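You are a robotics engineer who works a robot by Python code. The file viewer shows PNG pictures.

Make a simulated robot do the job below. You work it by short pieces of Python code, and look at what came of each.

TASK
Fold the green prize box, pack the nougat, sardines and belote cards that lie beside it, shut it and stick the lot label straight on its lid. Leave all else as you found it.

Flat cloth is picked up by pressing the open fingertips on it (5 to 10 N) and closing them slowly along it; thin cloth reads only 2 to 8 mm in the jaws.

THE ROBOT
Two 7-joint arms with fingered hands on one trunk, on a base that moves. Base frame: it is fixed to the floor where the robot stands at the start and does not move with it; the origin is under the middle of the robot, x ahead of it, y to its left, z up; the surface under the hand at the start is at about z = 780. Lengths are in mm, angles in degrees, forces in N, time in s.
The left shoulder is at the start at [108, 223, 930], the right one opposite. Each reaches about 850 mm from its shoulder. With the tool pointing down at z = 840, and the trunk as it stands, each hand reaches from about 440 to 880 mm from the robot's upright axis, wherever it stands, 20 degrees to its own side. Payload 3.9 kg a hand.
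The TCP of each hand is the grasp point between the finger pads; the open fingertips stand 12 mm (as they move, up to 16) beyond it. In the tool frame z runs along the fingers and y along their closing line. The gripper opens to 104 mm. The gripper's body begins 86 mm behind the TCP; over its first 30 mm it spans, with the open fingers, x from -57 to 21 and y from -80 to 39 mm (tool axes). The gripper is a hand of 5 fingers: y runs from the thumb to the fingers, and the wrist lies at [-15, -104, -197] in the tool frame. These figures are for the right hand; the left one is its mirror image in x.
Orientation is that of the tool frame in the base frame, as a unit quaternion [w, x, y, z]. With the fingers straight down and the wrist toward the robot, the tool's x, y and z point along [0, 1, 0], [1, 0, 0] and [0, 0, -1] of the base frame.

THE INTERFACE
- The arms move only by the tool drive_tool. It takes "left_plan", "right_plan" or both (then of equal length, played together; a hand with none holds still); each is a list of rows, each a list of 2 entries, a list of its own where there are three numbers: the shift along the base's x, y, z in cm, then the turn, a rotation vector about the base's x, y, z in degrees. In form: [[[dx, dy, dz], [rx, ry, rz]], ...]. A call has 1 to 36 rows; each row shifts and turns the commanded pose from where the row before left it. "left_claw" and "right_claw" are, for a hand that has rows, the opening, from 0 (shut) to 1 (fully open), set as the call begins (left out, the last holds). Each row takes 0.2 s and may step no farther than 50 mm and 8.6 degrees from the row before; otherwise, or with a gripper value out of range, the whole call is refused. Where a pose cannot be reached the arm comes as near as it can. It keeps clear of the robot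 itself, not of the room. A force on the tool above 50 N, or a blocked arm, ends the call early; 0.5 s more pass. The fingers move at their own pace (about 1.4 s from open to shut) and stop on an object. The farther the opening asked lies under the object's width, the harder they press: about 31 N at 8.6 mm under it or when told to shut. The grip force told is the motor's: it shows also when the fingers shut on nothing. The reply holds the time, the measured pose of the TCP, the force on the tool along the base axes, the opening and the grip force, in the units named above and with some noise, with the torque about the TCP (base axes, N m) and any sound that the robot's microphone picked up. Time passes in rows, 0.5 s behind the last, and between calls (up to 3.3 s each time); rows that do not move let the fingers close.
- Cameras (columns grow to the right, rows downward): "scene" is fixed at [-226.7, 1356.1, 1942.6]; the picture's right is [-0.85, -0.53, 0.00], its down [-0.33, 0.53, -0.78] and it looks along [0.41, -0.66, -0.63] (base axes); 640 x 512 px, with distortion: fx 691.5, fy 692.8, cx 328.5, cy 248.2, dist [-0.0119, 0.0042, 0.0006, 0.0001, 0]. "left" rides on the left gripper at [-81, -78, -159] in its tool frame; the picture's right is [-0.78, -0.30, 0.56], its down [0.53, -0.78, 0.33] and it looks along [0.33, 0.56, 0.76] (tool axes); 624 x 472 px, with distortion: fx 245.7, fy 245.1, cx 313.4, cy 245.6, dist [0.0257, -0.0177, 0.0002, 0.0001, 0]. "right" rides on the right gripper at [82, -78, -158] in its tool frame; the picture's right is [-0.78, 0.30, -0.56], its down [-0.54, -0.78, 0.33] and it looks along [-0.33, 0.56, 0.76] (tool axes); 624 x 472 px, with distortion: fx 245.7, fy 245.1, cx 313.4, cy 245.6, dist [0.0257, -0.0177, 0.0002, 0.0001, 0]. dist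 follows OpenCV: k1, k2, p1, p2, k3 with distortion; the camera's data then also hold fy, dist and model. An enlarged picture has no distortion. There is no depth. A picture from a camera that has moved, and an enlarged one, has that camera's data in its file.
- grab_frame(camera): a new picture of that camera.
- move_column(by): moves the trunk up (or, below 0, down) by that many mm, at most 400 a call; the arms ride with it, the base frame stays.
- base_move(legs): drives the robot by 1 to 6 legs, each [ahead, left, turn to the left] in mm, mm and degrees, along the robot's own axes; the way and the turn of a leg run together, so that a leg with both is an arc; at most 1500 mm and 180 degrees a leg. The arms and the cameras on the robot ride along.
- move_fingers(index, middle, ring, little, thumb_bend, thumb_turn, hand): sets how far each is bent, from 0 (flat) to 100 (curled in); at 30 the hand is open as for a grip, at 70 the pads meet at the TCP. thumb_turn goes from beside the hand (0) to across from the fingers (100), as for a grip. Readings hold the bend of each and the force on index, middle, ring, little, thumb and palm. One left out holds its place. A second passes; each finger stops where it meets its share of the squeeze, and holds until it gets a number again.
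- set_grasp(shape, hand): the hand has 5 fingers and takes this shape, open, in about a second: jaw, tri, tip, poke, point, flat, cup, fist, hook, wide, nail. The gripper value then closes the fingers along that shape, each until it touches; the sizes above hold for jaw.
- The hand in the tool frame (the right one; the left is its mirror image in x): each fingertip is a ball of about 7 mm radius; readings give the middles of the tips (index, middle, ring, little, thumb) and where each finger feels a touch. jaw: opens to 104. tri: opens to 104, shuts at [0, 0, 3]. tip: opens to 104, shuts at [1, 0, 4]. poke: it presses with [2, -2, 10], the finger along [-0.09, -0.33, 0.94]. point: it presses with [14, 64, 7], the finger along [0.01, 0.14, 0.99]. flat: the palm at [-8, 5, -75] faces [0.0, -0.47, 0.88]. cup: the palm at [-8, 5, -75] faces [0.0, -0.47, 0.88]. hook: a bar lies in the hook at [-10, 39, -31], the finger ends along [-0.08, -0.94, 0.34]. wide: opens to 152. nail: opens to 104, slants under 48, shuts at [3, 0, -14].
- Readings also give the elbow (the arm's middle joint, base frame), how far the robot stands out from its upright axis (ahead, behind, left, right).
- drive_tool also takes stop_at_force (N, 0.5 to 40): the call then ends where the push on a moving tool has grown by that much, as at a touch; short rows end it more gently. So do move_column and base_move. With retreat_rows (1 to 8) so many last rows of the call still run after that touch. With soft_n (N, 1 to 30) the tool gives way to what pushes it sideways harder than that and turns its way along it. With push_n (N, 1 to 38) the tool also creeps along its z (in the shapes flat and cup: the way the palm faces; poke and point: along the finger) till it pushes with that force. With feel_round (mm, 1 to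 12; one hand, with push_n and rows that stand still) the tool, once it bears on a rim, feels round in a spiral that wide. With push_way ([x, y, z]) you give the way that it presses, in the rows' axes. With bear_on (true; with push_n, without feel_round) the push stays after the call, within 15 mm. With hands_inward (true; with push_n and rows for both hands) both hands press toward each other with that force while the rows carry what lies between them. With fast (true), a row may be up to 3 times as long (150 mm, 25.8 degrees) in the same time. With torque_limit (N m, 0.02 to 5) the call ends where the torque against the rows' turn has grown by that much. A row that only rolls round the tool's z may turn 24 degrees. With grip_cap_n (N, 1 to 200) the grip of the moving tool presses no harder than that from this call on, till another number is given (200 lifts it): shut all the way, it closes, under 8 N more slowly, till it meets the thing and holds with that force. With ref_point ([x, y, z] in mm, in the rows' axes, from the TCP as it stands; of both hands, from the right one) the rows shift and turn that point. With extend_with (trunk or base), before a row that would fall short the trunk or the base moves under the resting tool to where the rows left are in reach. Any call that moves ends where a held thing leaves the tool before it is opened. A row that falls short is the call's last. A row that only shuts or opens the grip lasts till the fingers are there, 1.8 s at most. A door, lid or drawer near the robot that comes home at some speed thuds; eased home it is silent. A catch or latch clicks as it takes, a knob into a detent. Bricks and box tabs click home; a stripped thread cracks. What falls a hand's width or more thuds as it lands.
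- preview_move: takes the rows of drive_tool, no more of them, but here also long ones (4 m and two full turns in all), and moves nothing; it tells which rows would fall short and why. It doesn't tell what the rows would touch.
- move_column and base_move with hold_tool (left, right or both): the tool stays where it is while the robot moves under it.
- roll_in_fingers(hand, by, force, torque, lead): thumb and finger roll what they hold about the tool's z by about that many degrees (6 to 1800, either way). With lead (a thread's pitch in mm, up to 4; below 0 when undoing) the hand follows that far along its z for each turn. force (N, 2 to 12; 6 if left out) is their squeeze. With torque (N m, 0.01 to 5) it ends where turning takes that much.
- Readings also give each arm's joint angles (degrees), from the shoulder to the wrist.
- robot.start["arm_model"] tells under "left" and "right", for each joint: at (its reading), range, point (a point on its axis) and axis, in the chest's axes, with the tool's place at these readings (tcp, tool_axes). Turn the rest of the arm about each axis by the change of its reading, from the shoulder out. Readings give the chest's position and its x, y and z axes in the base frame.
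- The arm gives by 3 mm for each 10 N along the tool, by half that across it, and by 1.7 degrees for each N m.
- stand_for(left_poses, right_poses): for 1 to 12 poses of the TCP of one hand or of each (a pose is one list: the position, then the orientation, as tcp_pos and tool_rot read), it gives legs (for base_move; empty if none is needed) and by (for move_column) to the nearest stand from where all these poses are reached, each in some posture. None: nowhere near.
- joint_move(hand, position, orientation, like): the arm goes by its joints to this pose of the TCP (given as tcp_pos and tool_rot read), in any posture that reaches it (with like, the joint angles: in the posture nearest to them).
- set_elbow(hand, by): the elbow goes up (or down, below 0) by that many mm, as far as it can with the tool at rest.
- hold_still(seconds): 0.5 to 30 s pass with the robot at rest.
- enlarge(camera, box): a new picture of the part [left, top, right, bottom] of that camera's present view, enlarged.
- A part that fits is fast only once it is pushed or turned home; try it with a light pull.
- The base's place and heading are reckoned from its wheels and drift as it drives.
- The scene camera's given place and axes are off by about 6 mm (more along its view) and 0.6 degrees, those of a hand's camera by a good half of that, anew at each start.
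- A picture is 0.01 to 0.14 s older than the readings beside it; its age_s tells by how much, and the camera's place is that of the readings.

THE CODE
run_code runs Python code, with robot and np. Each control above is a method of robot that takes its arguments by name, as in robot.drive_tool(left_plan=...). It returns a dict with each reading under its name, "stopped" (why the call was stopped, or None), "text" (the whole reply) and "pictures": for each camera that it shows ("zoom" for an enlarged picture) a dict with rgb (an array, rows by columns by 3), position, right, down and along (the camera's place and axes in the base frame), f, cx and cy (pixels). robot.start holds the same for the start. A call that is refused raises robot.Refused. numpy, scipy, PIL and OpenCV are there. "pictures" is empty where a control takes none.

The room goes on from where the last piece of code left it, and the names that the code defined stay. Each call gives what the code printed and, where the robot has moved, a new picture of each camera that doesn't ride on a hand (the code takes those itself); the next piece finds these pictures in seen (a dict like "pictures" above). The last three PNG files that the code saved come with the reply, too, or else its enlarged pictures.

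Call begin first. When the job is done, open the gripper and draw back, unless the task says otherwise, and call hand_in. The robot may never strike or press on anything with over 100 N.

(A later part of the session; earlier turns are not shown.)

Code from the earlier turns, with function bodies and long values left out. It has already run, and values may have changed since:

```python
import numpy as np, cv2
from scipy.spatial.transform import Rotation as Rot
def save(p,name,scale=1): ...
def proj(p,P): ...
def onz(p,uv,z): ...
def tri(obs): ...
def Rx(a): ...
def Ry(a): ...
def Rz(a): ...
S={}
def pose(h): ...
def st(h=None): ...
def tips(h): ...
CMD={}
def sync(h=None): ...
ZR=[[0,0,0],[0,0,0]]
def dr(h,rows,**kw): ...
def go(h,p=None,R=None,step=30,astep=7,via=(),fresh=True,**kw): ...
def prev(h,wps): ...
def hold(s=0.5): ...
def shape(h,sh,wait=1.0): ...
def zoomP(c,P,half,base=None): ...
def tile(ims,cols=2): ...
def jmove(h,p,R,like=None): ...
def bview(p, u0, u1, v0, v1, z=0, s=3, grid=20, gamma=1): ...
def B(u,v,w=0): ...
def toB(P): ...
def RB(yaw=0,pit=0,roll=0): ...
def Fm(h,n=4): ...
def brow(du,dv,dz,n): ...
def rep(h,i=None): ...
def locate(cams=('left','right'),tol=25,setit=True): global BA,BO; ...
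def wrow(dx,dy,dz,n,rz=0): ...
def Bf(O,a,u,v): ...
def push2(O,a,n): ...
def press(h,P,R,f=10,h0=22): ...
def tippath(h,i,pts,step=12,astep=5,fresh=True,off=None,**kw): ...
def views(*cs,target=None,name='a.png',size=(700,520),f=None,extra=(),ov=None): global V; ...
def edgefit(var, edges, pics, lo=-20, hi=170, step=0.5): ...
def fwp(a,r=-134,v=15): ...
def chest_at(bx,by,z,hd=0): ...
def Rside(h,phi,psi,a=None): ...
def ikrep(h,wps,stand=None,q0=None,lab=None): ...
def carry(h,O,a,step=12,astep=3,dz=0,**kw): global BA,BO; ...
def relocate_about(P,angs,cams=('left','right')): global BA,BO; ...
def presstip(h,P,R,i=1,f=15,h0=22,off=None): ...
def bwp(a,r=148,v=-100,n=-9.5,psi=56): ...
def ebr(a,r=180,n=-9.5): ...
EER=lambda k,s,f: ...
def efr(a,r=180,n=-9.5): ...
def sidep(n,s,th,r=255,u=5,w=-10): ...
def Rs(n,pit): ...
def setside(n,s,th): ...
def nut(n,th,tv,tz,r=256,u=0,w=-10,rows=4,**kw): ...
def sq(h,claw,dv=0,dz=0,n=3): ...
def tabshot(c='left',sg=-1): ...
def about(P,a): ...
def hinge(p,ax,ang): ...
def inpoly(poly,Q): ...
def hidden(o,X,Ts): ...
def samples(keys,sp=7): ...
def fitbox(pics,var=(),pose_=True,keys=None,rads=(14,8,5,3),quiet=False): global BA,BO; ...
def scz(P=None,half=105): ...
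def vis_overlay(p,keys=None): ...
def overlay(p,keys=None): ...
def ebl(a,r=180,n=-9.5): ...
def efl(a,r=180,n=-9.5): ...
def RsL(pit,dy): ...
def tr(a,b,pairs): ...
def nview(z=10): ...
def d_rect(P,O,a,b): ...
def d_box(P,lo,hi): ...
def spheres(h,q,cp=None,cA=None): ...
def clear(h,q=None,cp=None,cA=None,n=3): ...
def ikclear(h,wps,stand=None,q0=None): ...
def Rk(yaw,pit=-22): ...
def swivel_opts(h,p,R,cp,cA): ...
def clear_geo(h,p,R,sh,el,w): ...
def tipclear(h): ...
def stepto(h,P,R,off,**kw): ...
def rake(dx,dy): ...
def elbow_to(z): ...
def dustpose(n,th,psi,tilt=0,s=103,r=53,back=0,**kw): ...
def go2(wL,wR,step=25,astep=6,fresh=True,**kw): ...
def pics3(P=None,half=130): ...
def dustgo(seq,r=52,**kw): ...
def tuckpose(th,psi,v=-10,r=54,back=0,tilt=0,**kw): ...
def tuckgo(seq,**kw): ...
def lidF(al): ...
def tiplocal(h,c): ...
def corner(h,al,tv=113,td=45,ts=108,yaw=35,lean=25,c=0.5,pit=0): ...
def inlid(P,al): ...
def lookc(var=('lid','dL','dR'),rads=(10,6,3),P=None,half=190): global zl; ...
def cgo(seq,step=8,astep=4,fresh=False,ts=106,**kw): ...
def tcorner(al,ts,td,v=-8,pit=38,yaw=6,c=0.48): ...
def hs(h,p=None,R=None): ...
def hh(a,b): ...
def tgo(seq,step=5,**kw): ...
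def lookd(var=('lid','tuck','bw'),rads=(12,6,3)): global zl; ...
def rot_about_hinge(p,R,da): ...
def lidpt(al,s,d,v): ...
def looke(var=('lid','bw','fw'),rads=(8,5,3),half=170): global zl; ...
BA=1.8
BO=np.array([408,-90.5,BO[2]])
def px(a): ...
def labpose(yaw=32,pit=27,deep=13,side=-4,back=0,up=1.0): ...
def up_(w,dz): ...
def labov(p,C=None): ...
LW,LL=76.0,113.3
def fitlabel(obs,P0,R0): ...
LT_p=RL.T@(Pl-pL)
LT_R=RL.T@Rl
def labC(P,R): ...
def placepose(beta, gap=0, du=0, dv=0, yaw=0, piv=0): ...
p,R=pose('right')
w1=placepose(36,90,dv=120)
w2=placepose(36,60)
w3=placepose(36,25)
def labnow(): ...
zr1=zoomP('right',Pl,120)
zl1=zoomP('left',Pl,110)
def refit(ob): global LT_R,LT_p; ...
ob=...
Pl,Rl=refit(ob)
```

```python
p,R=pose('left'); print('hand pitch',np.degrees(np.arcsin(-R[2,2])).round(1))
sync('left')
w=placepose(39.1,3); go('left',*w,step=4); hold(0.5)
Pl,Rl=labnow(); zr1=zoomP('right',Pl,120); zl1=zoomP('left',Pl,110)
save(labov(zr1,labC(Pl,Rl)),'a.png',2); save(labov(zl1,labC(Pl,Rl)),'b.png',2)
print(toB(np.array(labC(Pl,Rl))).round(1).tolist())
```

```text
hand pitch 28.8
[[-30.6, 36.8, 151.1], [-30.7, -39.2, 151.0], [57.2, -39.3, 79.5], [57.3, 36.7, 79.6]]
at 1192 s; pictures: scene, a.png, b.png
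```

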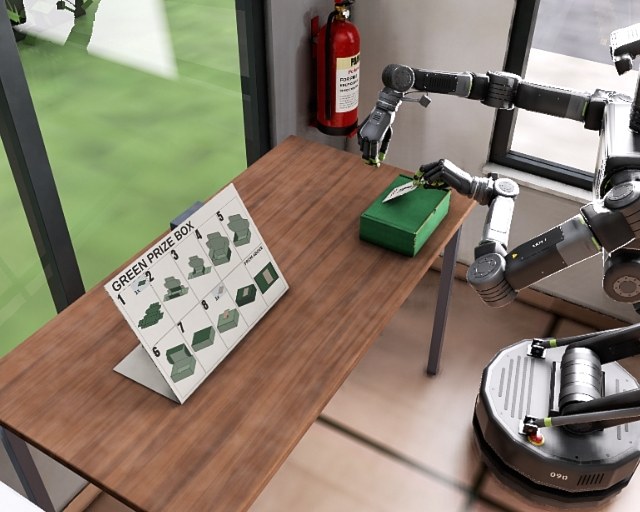

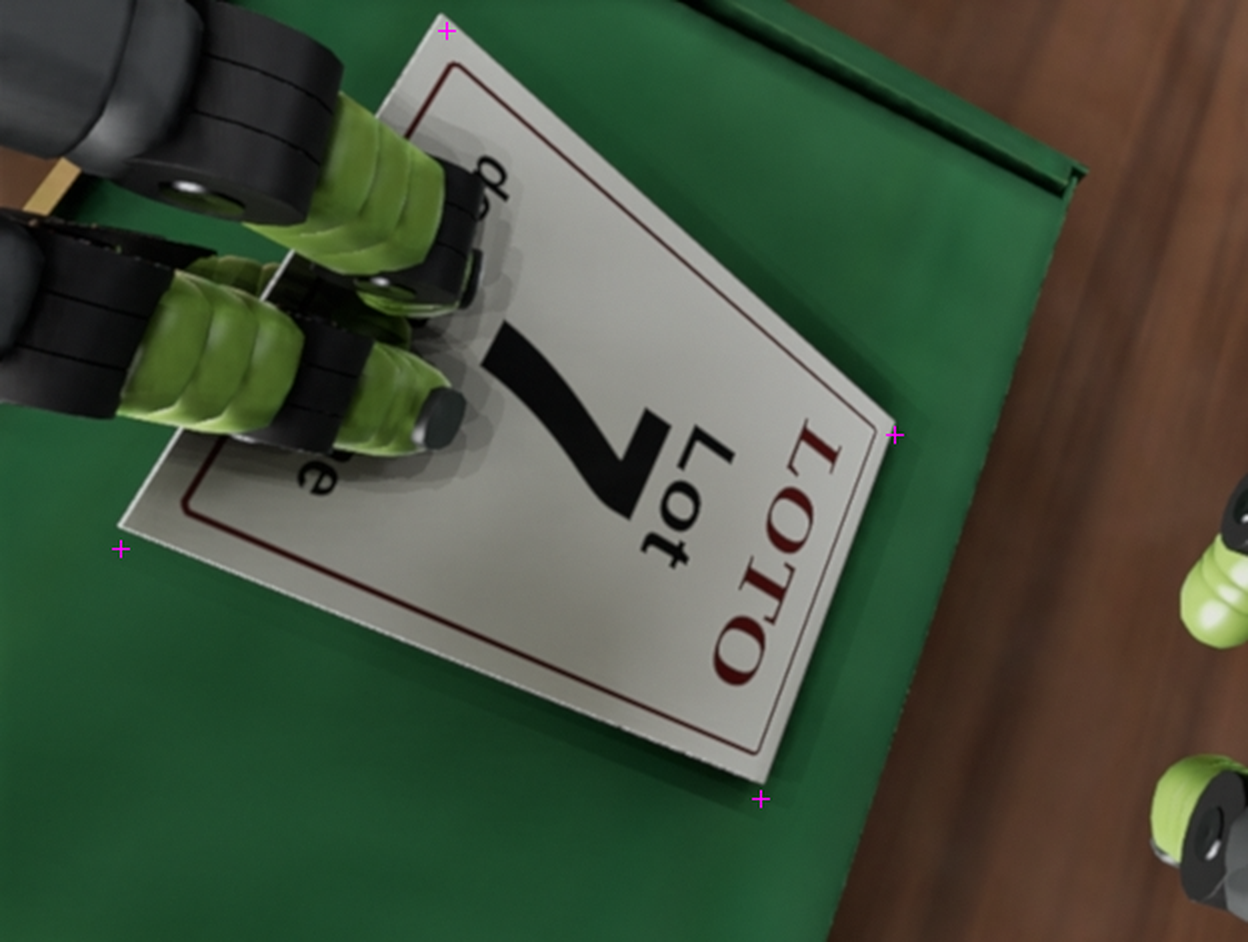

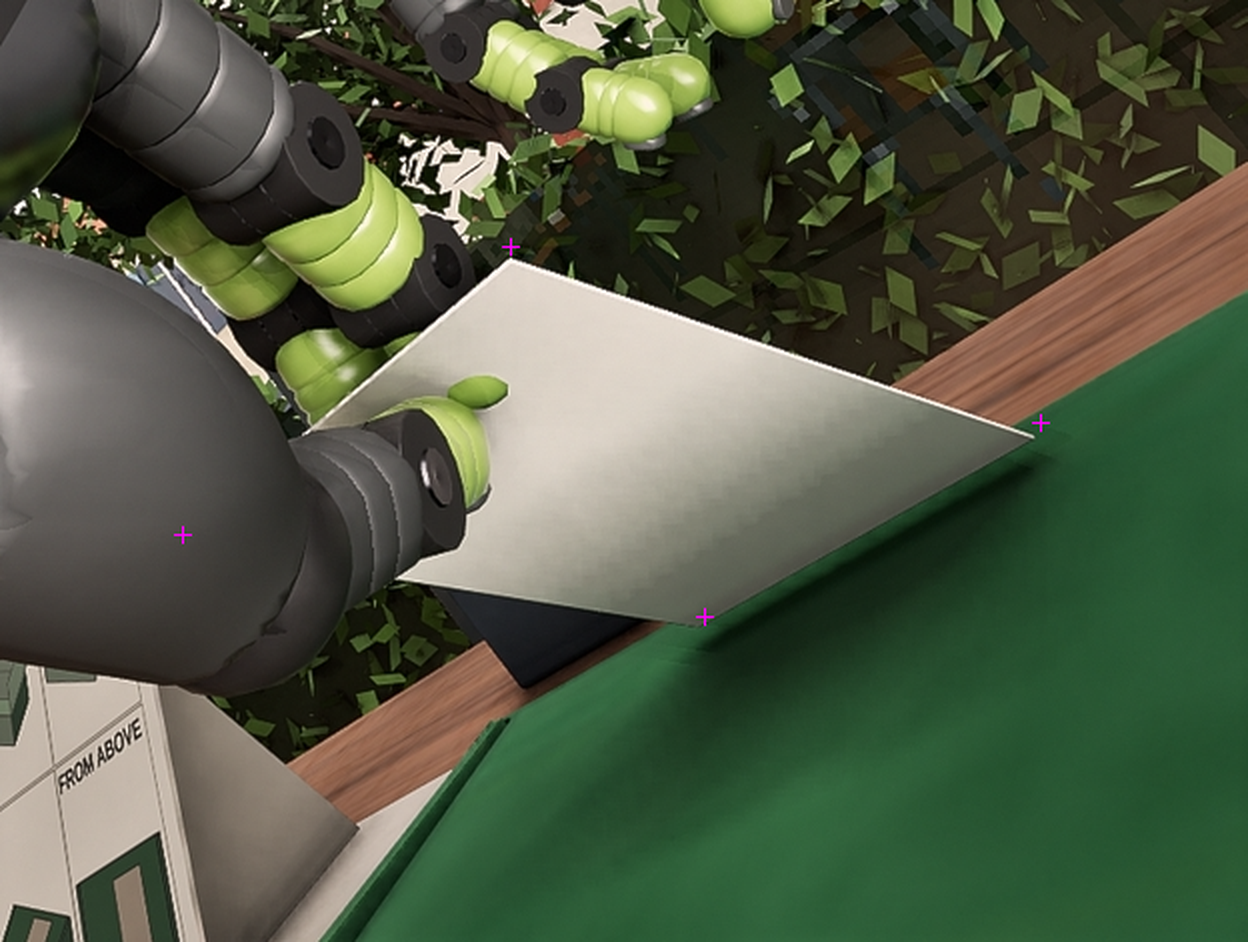

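```python
def fine_line(im,a,b,half=10,n=40,chan=None):
    g=cv2.GaussianBlur(np.asarray(im).astype(np.float32),(0,0),0.8); g=g[...,2] if chan is None else chan(g)
    a,b=np.array(a,float),np.array(b,float); t=(b-a)/np.linalg.norm(b-a); nn=np.array([-t[1],t[0]]); pts=[]
    ss=np.arange(-half,half+.01,0.25)
    for q in np.linspace(a,b,n):
        Q=q+ss[:,None]*nn; v=cv2.remap(g,Q[:,0].astype(np.float32)[None],Q[:,1].astype(np.float32)[None],cv2.INTER_LINEAR)[0]
        d=np.abs(v[4:]-v[:-4]); j=d.argmax(); pts.append(q+ss[j+2]*nn)
    return np.array(pts)
def robust_fit(x,y):
    m=np.ones(len(x),bool)
    for _ in range(5):
        c=np.polyfit(x[m],y[m],1); r=y-np.polyval(c,x); m=np.abs(r)<max(0.15,2.5*np.median(np.abs(r)))
    return c,float(np.std(r[m]))
def edge_on(p,A,Bq,w,half=10,chan=None,along='v'):
    pts=fine_line(p['rgb'],proj(p,B(*A,w)),proj(p,B(*Bq,w)),half,chan=chan)
    Q=np.array([toB(onz(p,q,BO[2]+w)) for q in pts])
    if along=='v': c,s=robust_fit(Q[:,1],Q[:,0]); return round(c[1],2),round(-np.degrees(np.arctan(c[0])),2),round(s,2)
    c,s=robust_fit(Q[:,0],Q[:,1]); return round(c[1],2),round(np.degrees(np.arctan(c[0])),2),round(s,2)
GR=lambda g:(g[...,1]-g[...,0])
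def lowerto(b0,b1,step=3):
    # the pinch follows the arc about the far edge; the hand keeps its attitude
    p,R=CMD['left']; rr=100.0; w=[]
    for b in np.linspace(b0,b1,max(2,int(abs(b1-b0)/3)+1))[1:]:
        d=Rz(BA)@np.array([-rr*(np.cos(np.radians(b))-np.cos(np.radians(b0))),0,rr*(np.sin(np.radians(b))-np.sin(np.radians(b0)))]); w.append((p+d,R))
    return go('left',*w[-1],via=w[:-1],step=step,fresh=False)
p,R=CMD['left']; go('left',p+[0,0,-3],R,step=1.5,fresh=False)
lowerto(39.1,24); hold(0.5); print(S['left_mean force'],S['left_finger forces'])
zr1=zoomP('right',B(15,0,80),130); zl1=zoomP('left',B(0,0,90),120)
print('far edge',edge_on(zr1,(56,-32),(56,32),77,half=16),'back edge',edge_on(zr1,(77,-50),(77,90),77.5,half=8,chan=GR))
save(zr1,'a.png',2); save(zl1,'b.png',2); save(bview(zr1,-90,100,-130,130,z=77,s=4),'c.png')
```

```text
[-0.38, -0.06, 0.91] [4.4, 2.8, 0.1, 0.0, 6.8, 0.0]
far edge (np.float64(57.76), np.float64(-3.18), 0.08) back edge (np.float64(77.38), np.float64(-0.06), 0.07)
at 1195 s; pictures: scene, a.png, b.png, c.png
```

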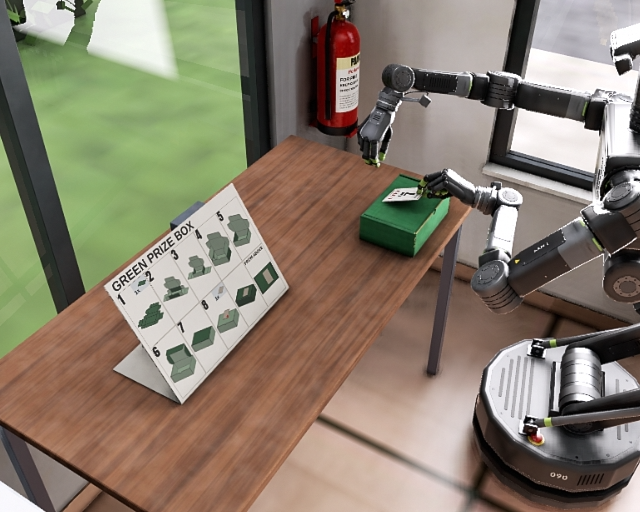

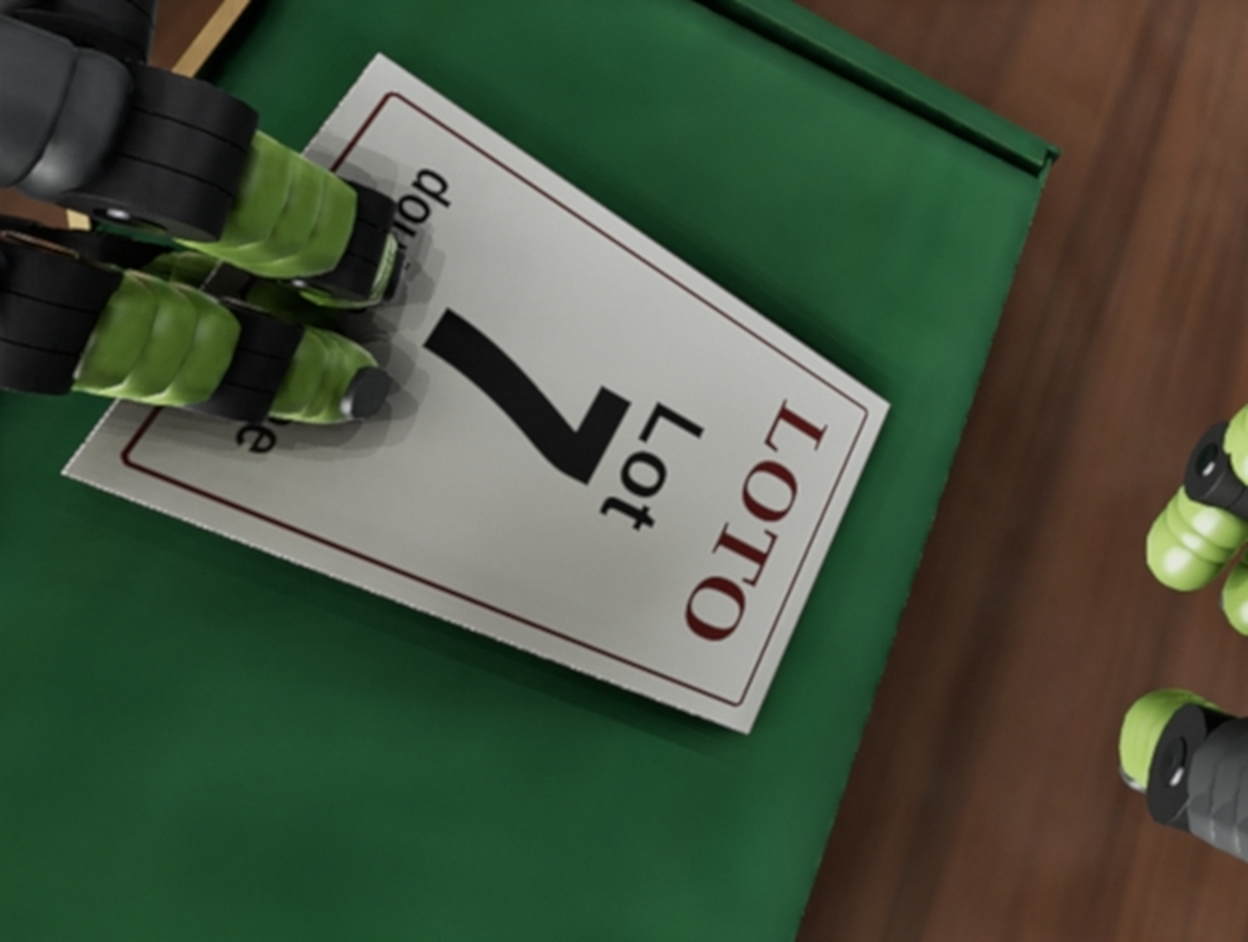

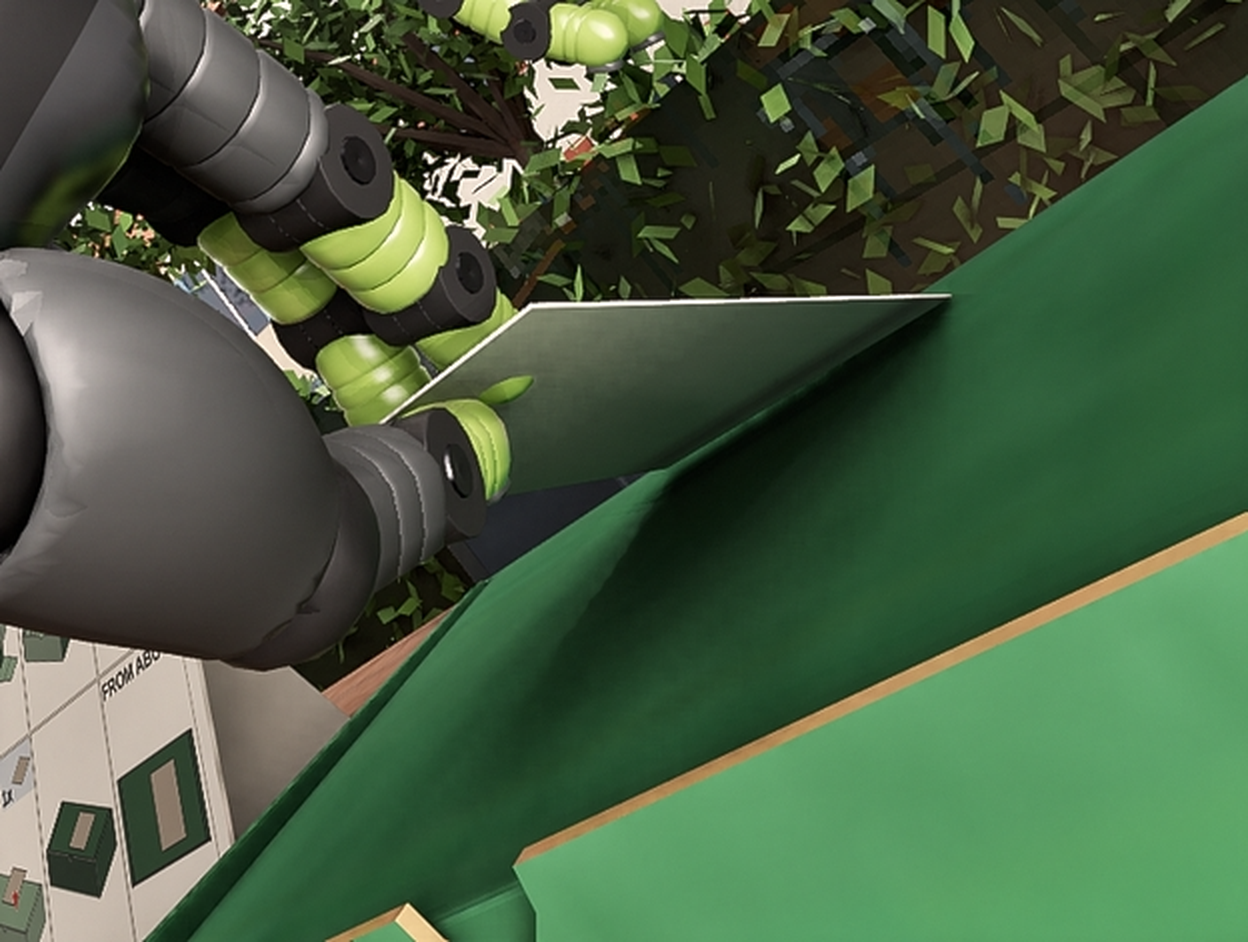

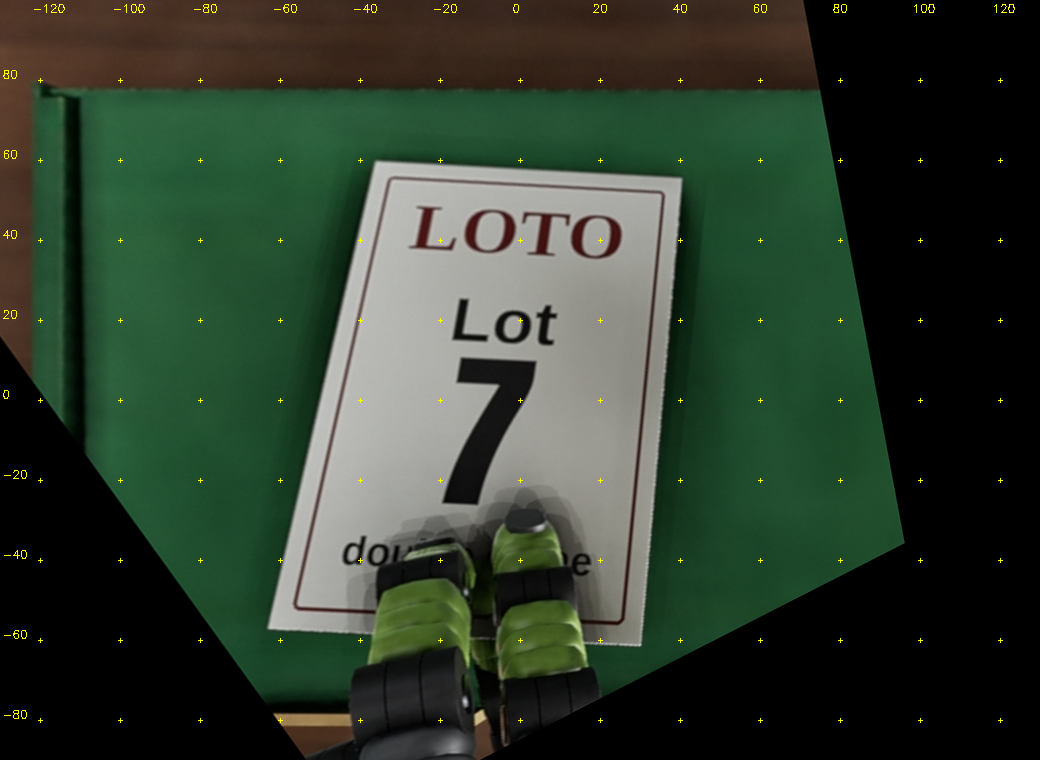

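```python
def measure(show=True):
    global zr1,zl1
    zr1=zoomP('right',B(15,0,80),130)
    fe=edge_on(zr1,(57,-28),(57,28),77,half=22); be=edge_on(zr1,(77,-50),(77,90),77.5,half=8,chan=GR)
    # ends of the far edge
    u=fe[0]-2.5; im=np.asarray(zr1['rgb']).astype(np.float32)[...,2]; vs=np.arange(-60,60,0.2)
    uv=proj(zr1,np.array([B(u-v*np.tan(np.radians(fe[1])),v,77.7) for v in vs])).astype(np.float32)
    g=cv2.remap(im,uv[None,:,0],uv[None,:,1],cv2.INTER_LINEAR)[0]; m=np.nonzero(g>(g.max()+g.min())/2)[0]
    vc=(vs[m[0]]+vs[m[-1]])/2; out=dict(u=float(fe[0]),yaw=float(round(fe[1]-be[1],2)),v=float(round(vc,1)),w=float(round(vs[m[-1]]-vs[m[0]],1)),back=float(be[0]),s=fe[2])
    print(out,'F',S['left_wrist_force'],S['left_finger forces'],'thumb',toB(tips('left')[4]).round(1))
    return out
def correct(m,k=1.0,ut=56.8):
    p,R=CMD['left']; c=p+R@np.array([0,0,3.]); E=B(m['u'],m['v'],77); Q=Rz(-m['yaw']*k)
    E2=c+Rz(-m['yaw'])@(E-c); d=B(ut,0,77)-E2; d[2]=0
    go('left',c+Q@(p-c)+d,Q@R,step=1.5,astep=1,fresh=False); hold(0.5)
m=measure(); correct(m); m=measure()
lowerto(24,18); hold(0.5); m=measure(); correct(m); m=measure()
zl1=zoomP('left',B(-30,0,90),120)
save(zl1,'b.png',2); save(bview(zr1,-90,100,-130,130,z=77,s=4),'c.png')
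```

```text
{'u': 57.76, 'yaw': -3.09, 'v': -2.0, 'w': 76.8, 'back': 77.37, 's': 0.08} F [0.0, -0.2, 0.3] [4.4, 2.8, 0.1, 0.0, 6.8, 0.0] thumb [-39.2  -5.9 114.3]
{'u': 57.39, 'yaw': 0.61, 'v': -0.1, 'w': 76.6, 'back': 77.31, 's': 0.08} F [0.7, -0.3, 0.2] [4.2, 2.8, 0.0, 0.0, 6.6, 0.0] thumb [-38.2  -8.2 114.1]
{'u': 57.61, 'yaw': 0.45, 'v': 1.3, 'w': 77.0, 'back': 77.4, 's': 0.08} F [0.2, -0.3, 0.5] [4.7, 2.5, 0.1, 0.0, 6.7, 0.1] thumb [-40.6  -7.5 103.4]
{'u': 56.26, 'yaw': 0.67, 'v': 1.7, 'w': 77.4, 'back': 77.3, 's': 0.09} F [-0.1, -0.2, 0.9] [5.0, 2.3, 0.0, 0.0, 7.0, 0.0] thumb [-43.4  -8.7 103.6]
at 1200 s; pictures: scene, b.png, c.png
```

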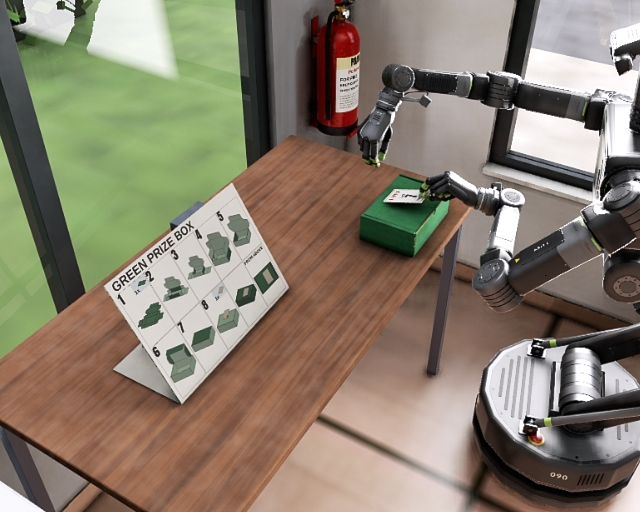

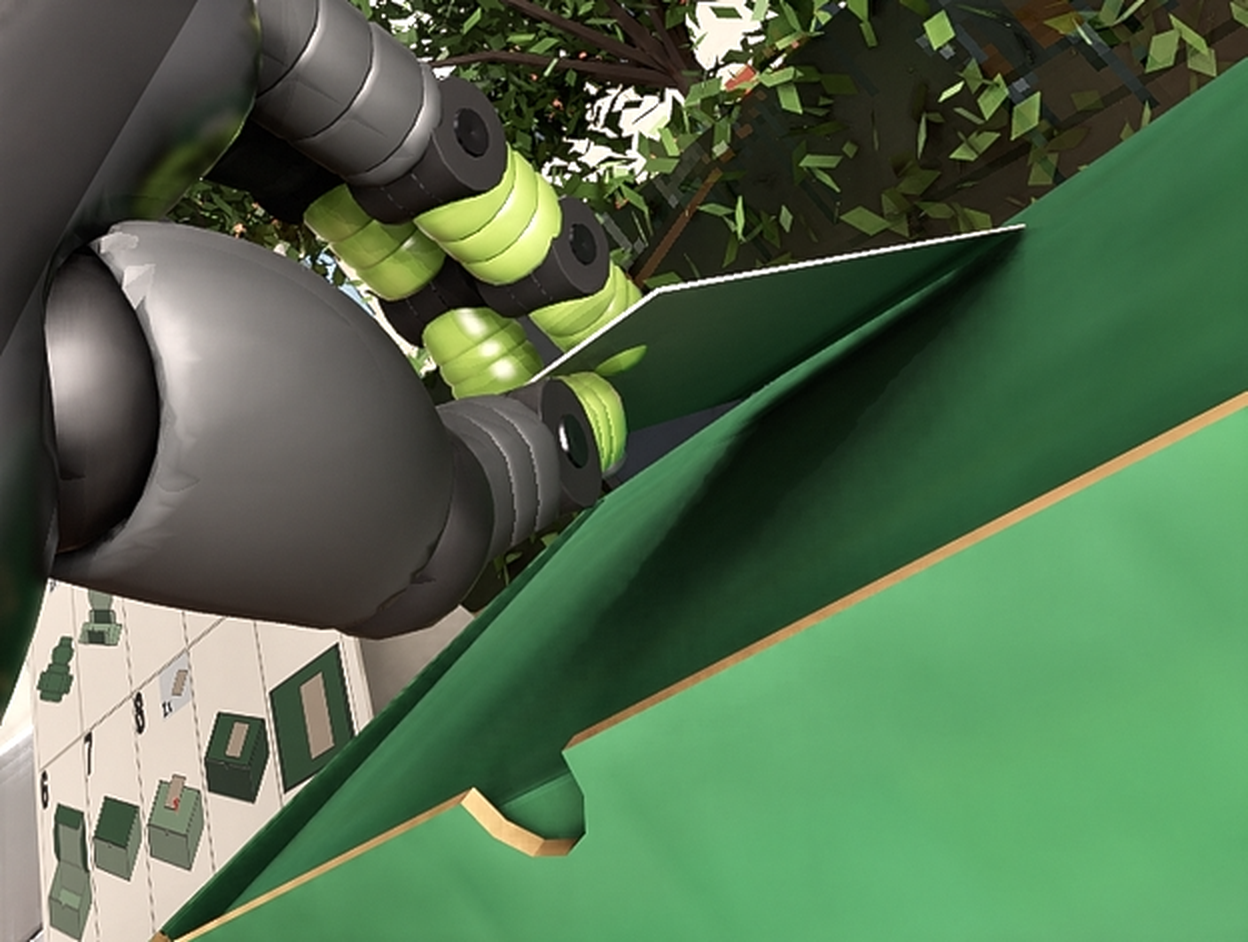

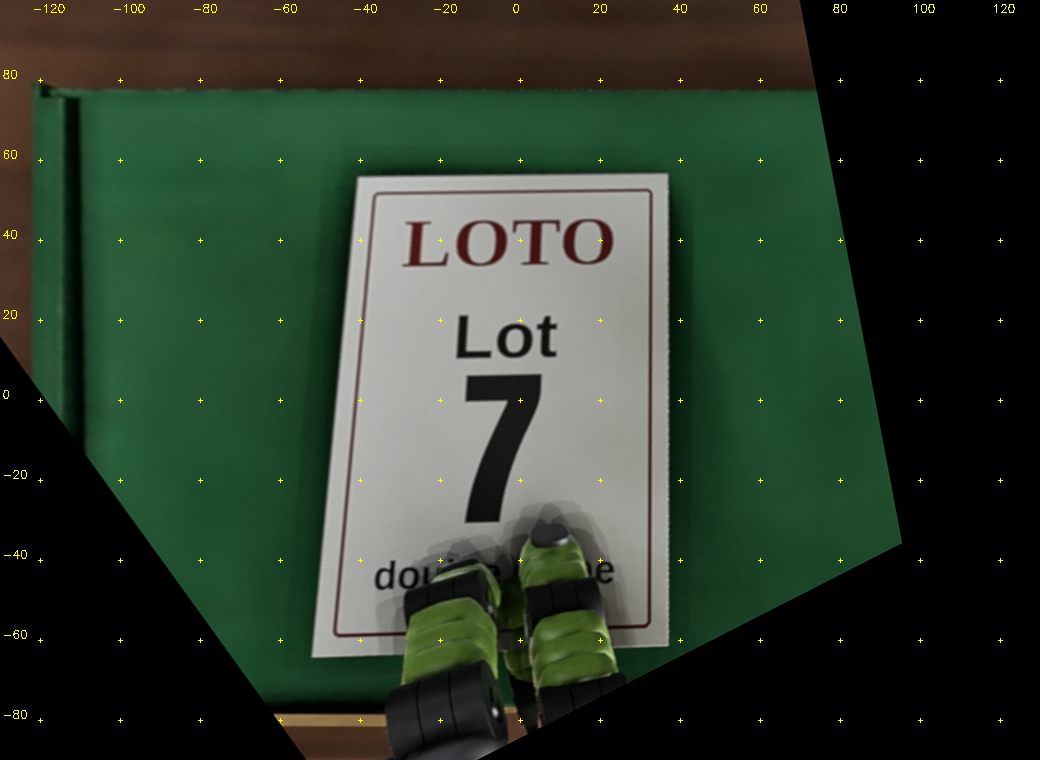

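```python
lowerto(18,13.3,step=2); hold(0.5); m=measure()
if abs(m['yaw'])>0.35: correct(m); m=measure()
zl1=zoomP('left',B(-30,0,90),120)
save(zl1,'b.png',2); save(bview(zr1,-90,100,-130,130,z=77,s=4),'c.png')
```

```text
{'u': 57.26, 'yaw': -0.57, 'v': 0.2, 'w': 77.6, 'back': 77.31, 's': 0.08} F [-0.7, 0.3, 0.6] [5.8, 2.4, 0.0, 0.0, 7.7, 0.0] thumb [-44.6  -8.4  95.1]
{'u': 56.58, 'yaw': 0.36, 'v': 0.5, 'w': 77.8, 'back': 77.29, 's': 0.07} F [-0.1, 0.0, 0.4] [6.0, 2.4, 0.0, 0.0, 7.7, 0.1] thumb [-45.4 -11.   94.8]
at 1203 s; pictures: scene, b.png, c.png
```

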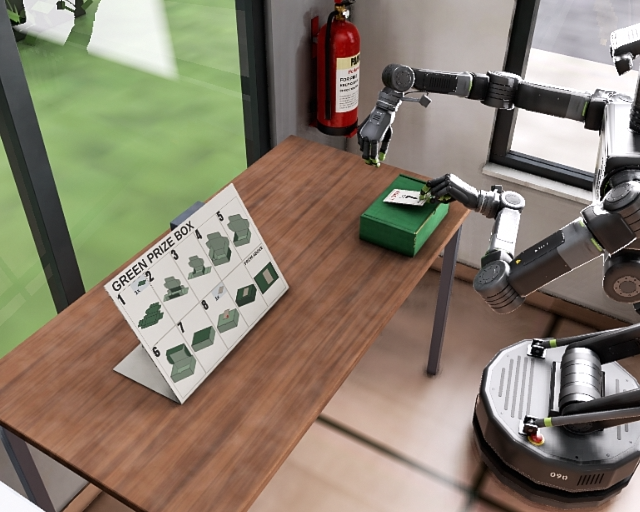

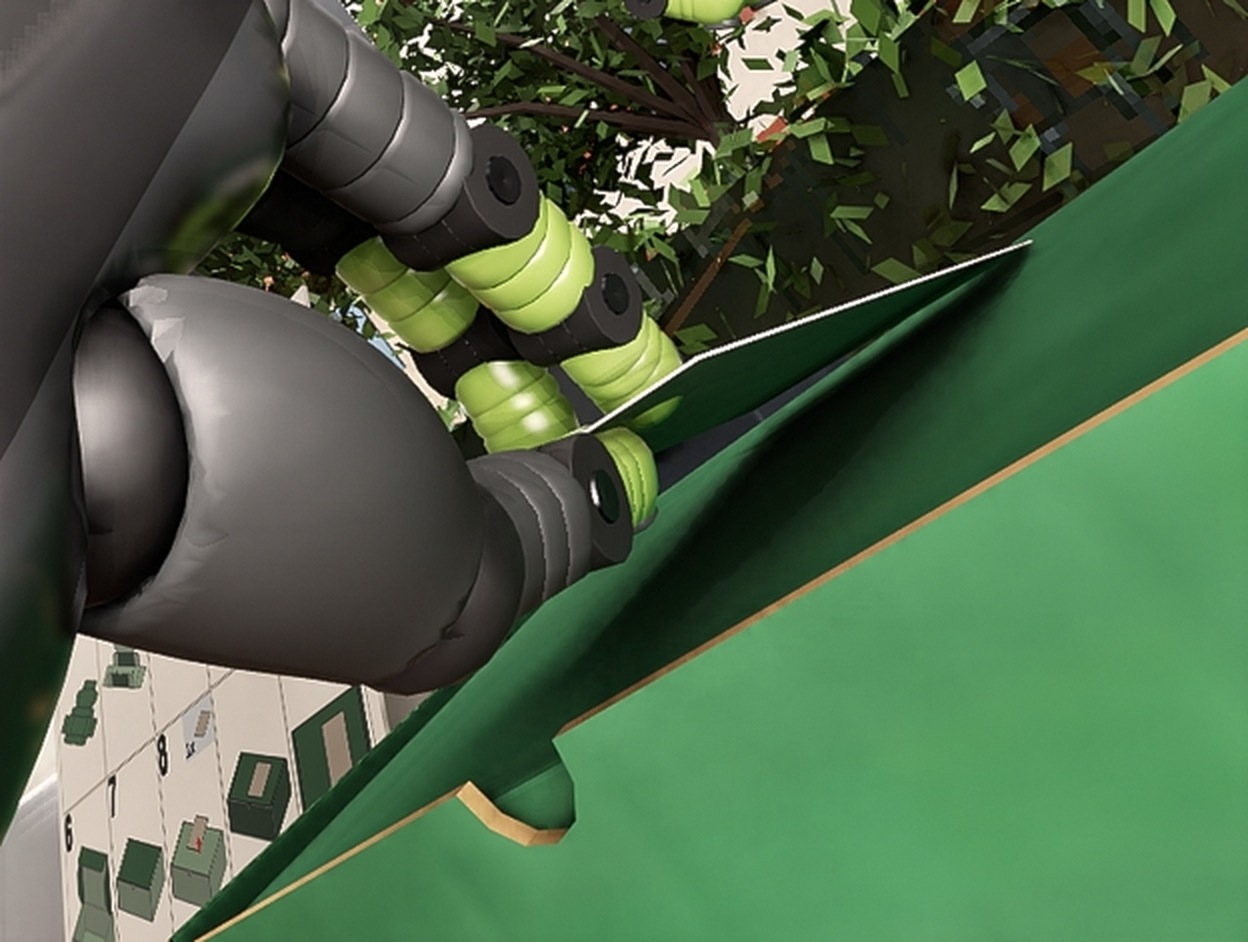

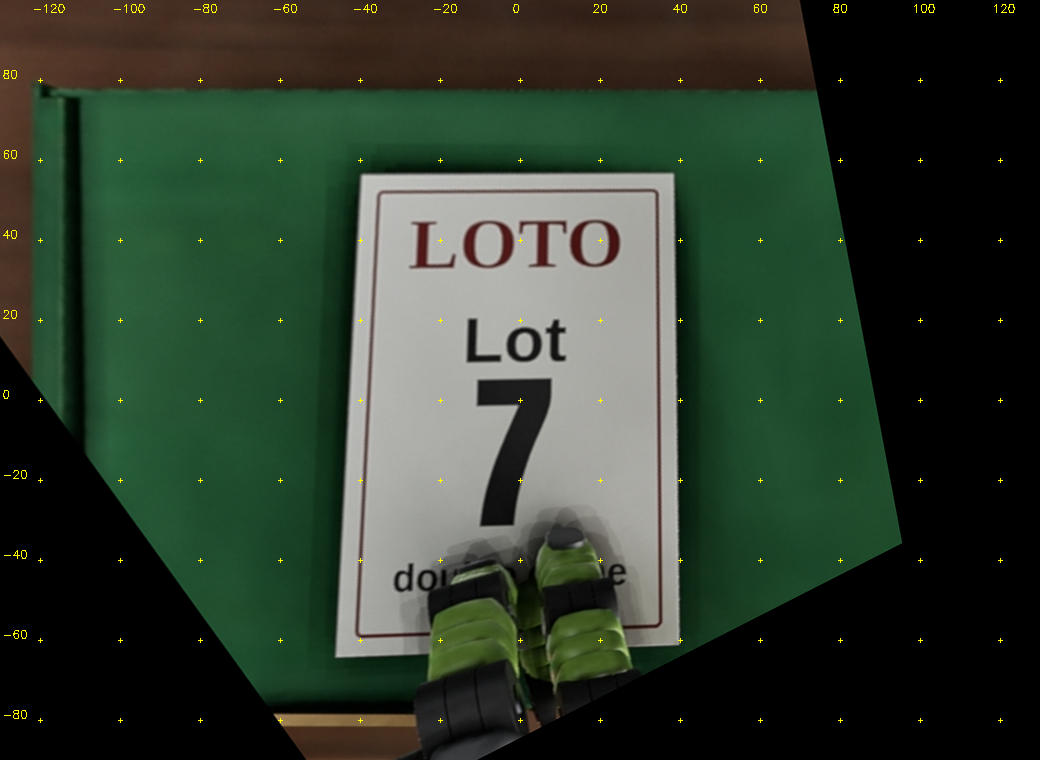

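```python
print(toB(zr1['position']).round(1))
def seg_corners(p):
    im=np.asarray(p['rgb']).astype(int); m=((im[...,2]>70)&(abs(im[...,1]-im[...,2])<35)&(abs(im[...,0]-im[...,1])<25)).astype(np.uint8)
    return m
def bv2px(p,u,v,w=77): return proj(p,B(u,v,w))
def corner_lines(p,C,parts,half=7):
    L=[]
    for i in range(4):
        a,b=C[i],C[(i+1)%4]; pts=np.concatenate([fine_line(p['rgb'],a+(b-a)*t0,a+(b-a)*t1,half,n=25) for t0,t1 in parts[i]])
        vx,vy,x0,y0=cv2.fitLine(pts.astype(np.float32),cv2.DIST_HUBER,0,0.01,0.01).ravel(); L.append(np.cross([x0,y0,1],[x0+vx,y0+vy,1]))
    out=[np.cross(L[i-1],L[i]) for i in range(4)]; return [o[:2]/o[2] for o in out]
C0=[bv2px(zr1,*q) for q in[(-64.2,46),(-61.3,-40),(56.6,-38.5),(56.6,40)]]
C=corner_lines(zr1,C0,[[(0.02,0.2),(0.86,0.98)],[(.05,.95)],[(.05,.95)],[(.05,.95)]],half=5)
ob=[(zr1,k,c) for k,c in zip(('NL','NR','FR','FL'),C)]
P1,R1=fitlabel(ob,B(0,0,90),Rz(BA)@Ry(13)); print(toB(np.array(labC(P1,R1))).round(1).tolist(),Rot.from_matrix(Rz(-BA)@R1).as_euler('ZYX',degrees=True).round(1))
ob2=ob+[(zl1,'NR',px((697,357))),(zl1,'FR',px((1031,242)))]
P1,R1=fitlabel(ob2,B(0,0,90),Rz(BA)@Ry(13)); print(toB(np.array(labC(P1,R1))).round(1).tolist(),Rot.from_matrix(Rz(-BA)@R1).as_euler('ZYX',degrees=True).round(1))
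save(tile([labov(zr1,labC(P1,R1)),labov(zl1,labC(P1,R1))],2),'a.png',1.5)
```

```text
[  8.7 -63.8 332.2]
res mm 0.15
[[-56.0, 33.6, 106.3], [-54.7, -42.3, 101.2], [56.4, -38.8, 79.0], [55.0, 37.0, 84.1]] [ 1.8 11.3  3.9]
res mm 1.25
[[-55.6, 32.9, 107.5], [-54.8, -42.5, 98.3], [56.0, -38.5, 75.1], [55.2, 36.9, 84.3]] [ 2.1 11.8  7.1]
at 1203 s; pictures: a.png
```

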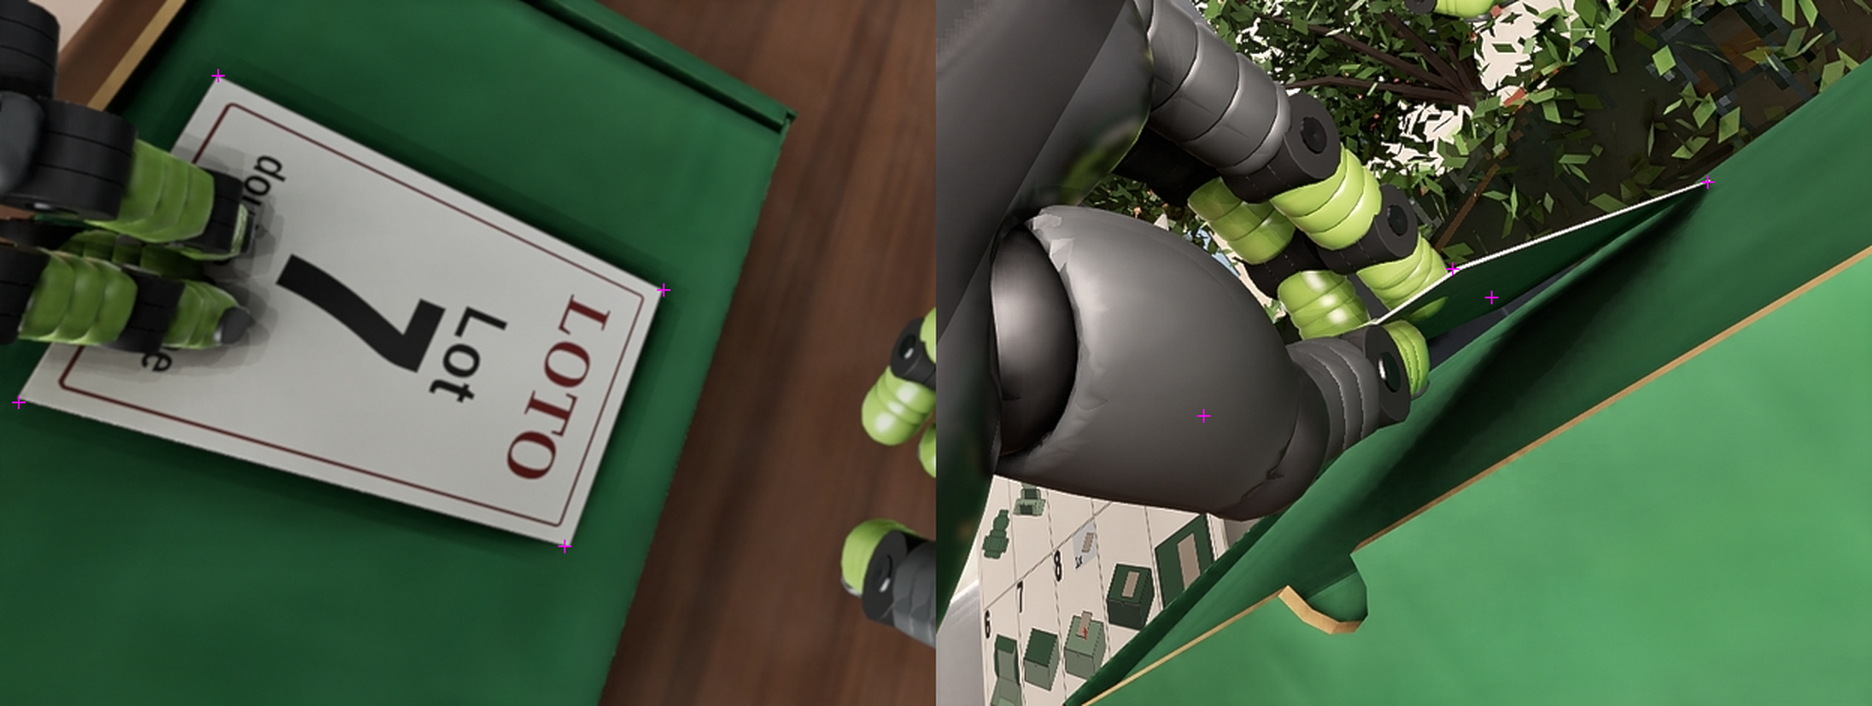

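```python
def measure6(P0,R0,half=9):
    global zr1,zl1
    zr1=zoomP('right',B(0,0,85),125); C=[proj(zr1,c) for c in labC(P0,R0)]
    for hf in (half,4):
        C=corner_lines(zr1,C,[[(0.03,0.17),(0.88,0.97)],[(.05,.95)],[(.05,.95)],[(.05,.95)]],half=hf)
    P,R=fitlabel([(zr1,k,c) for k,c in zip(('NL','NR','FR','FL'),C)],P0,R0)
    print(toB(np.array(labC(P,R))).round(1).tolist(),'zyx',Rot.from_matrix(Rz(-BA)@R).as_euler('ZYX',degrees=True).round(2),S['left_finger forces'])
    return P,R
def moveleft_label(P,R,P2,R2):
    p,Rh=CMD['left']; Q=R2@R.T
    go('left',P2+Q@(p-P),Q@Rh,step=1.5,astep=1.5,fresh=False); hold(0.6)
Rc=Rz(BA+1.9)@Ry(11.6)@Rx(5.2); Pc=P1+[0,0,0.7]
Rt=Rz(BA)@Ry(11.6); Pt=B(56.6,0,0)-Rt@np.array([LL/2,0,0]); Pt[2]=Pc[2]-2.0
moveleft_label(Pc,Rc,Pt,Rt)
P1,R1=measure6(Pt,Rt,12); zl1=zoomP('left',B(-30,0,90),120)
print(toB(tips('left')[4]).round(1),S['left_mean force'])
save(tile([labov(zr1,labC(P1,R1)),labov(zl1,labC(P1,R1))],2),'a.png',1.5); save(bview(zr1,-90,100,-130,130,z=77,s=4),'c.png')
```

```text
res mm 0.01
[[-53.4, 37.9, 101.7], [-55.0, -38.1, 102.0], [55.9, -40.5, 78.9], [57.5, 35.5, 78.6]] zyx [-1.22 11.77 -0.19] [5.6, 2.4, 0.0, 0.0, 7.5, 0.0]
[-44.7  -8.2  92.1] [0.11, 0.04, 0.39]
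at 1205 s; pictures: scene, a.png, c.png
```

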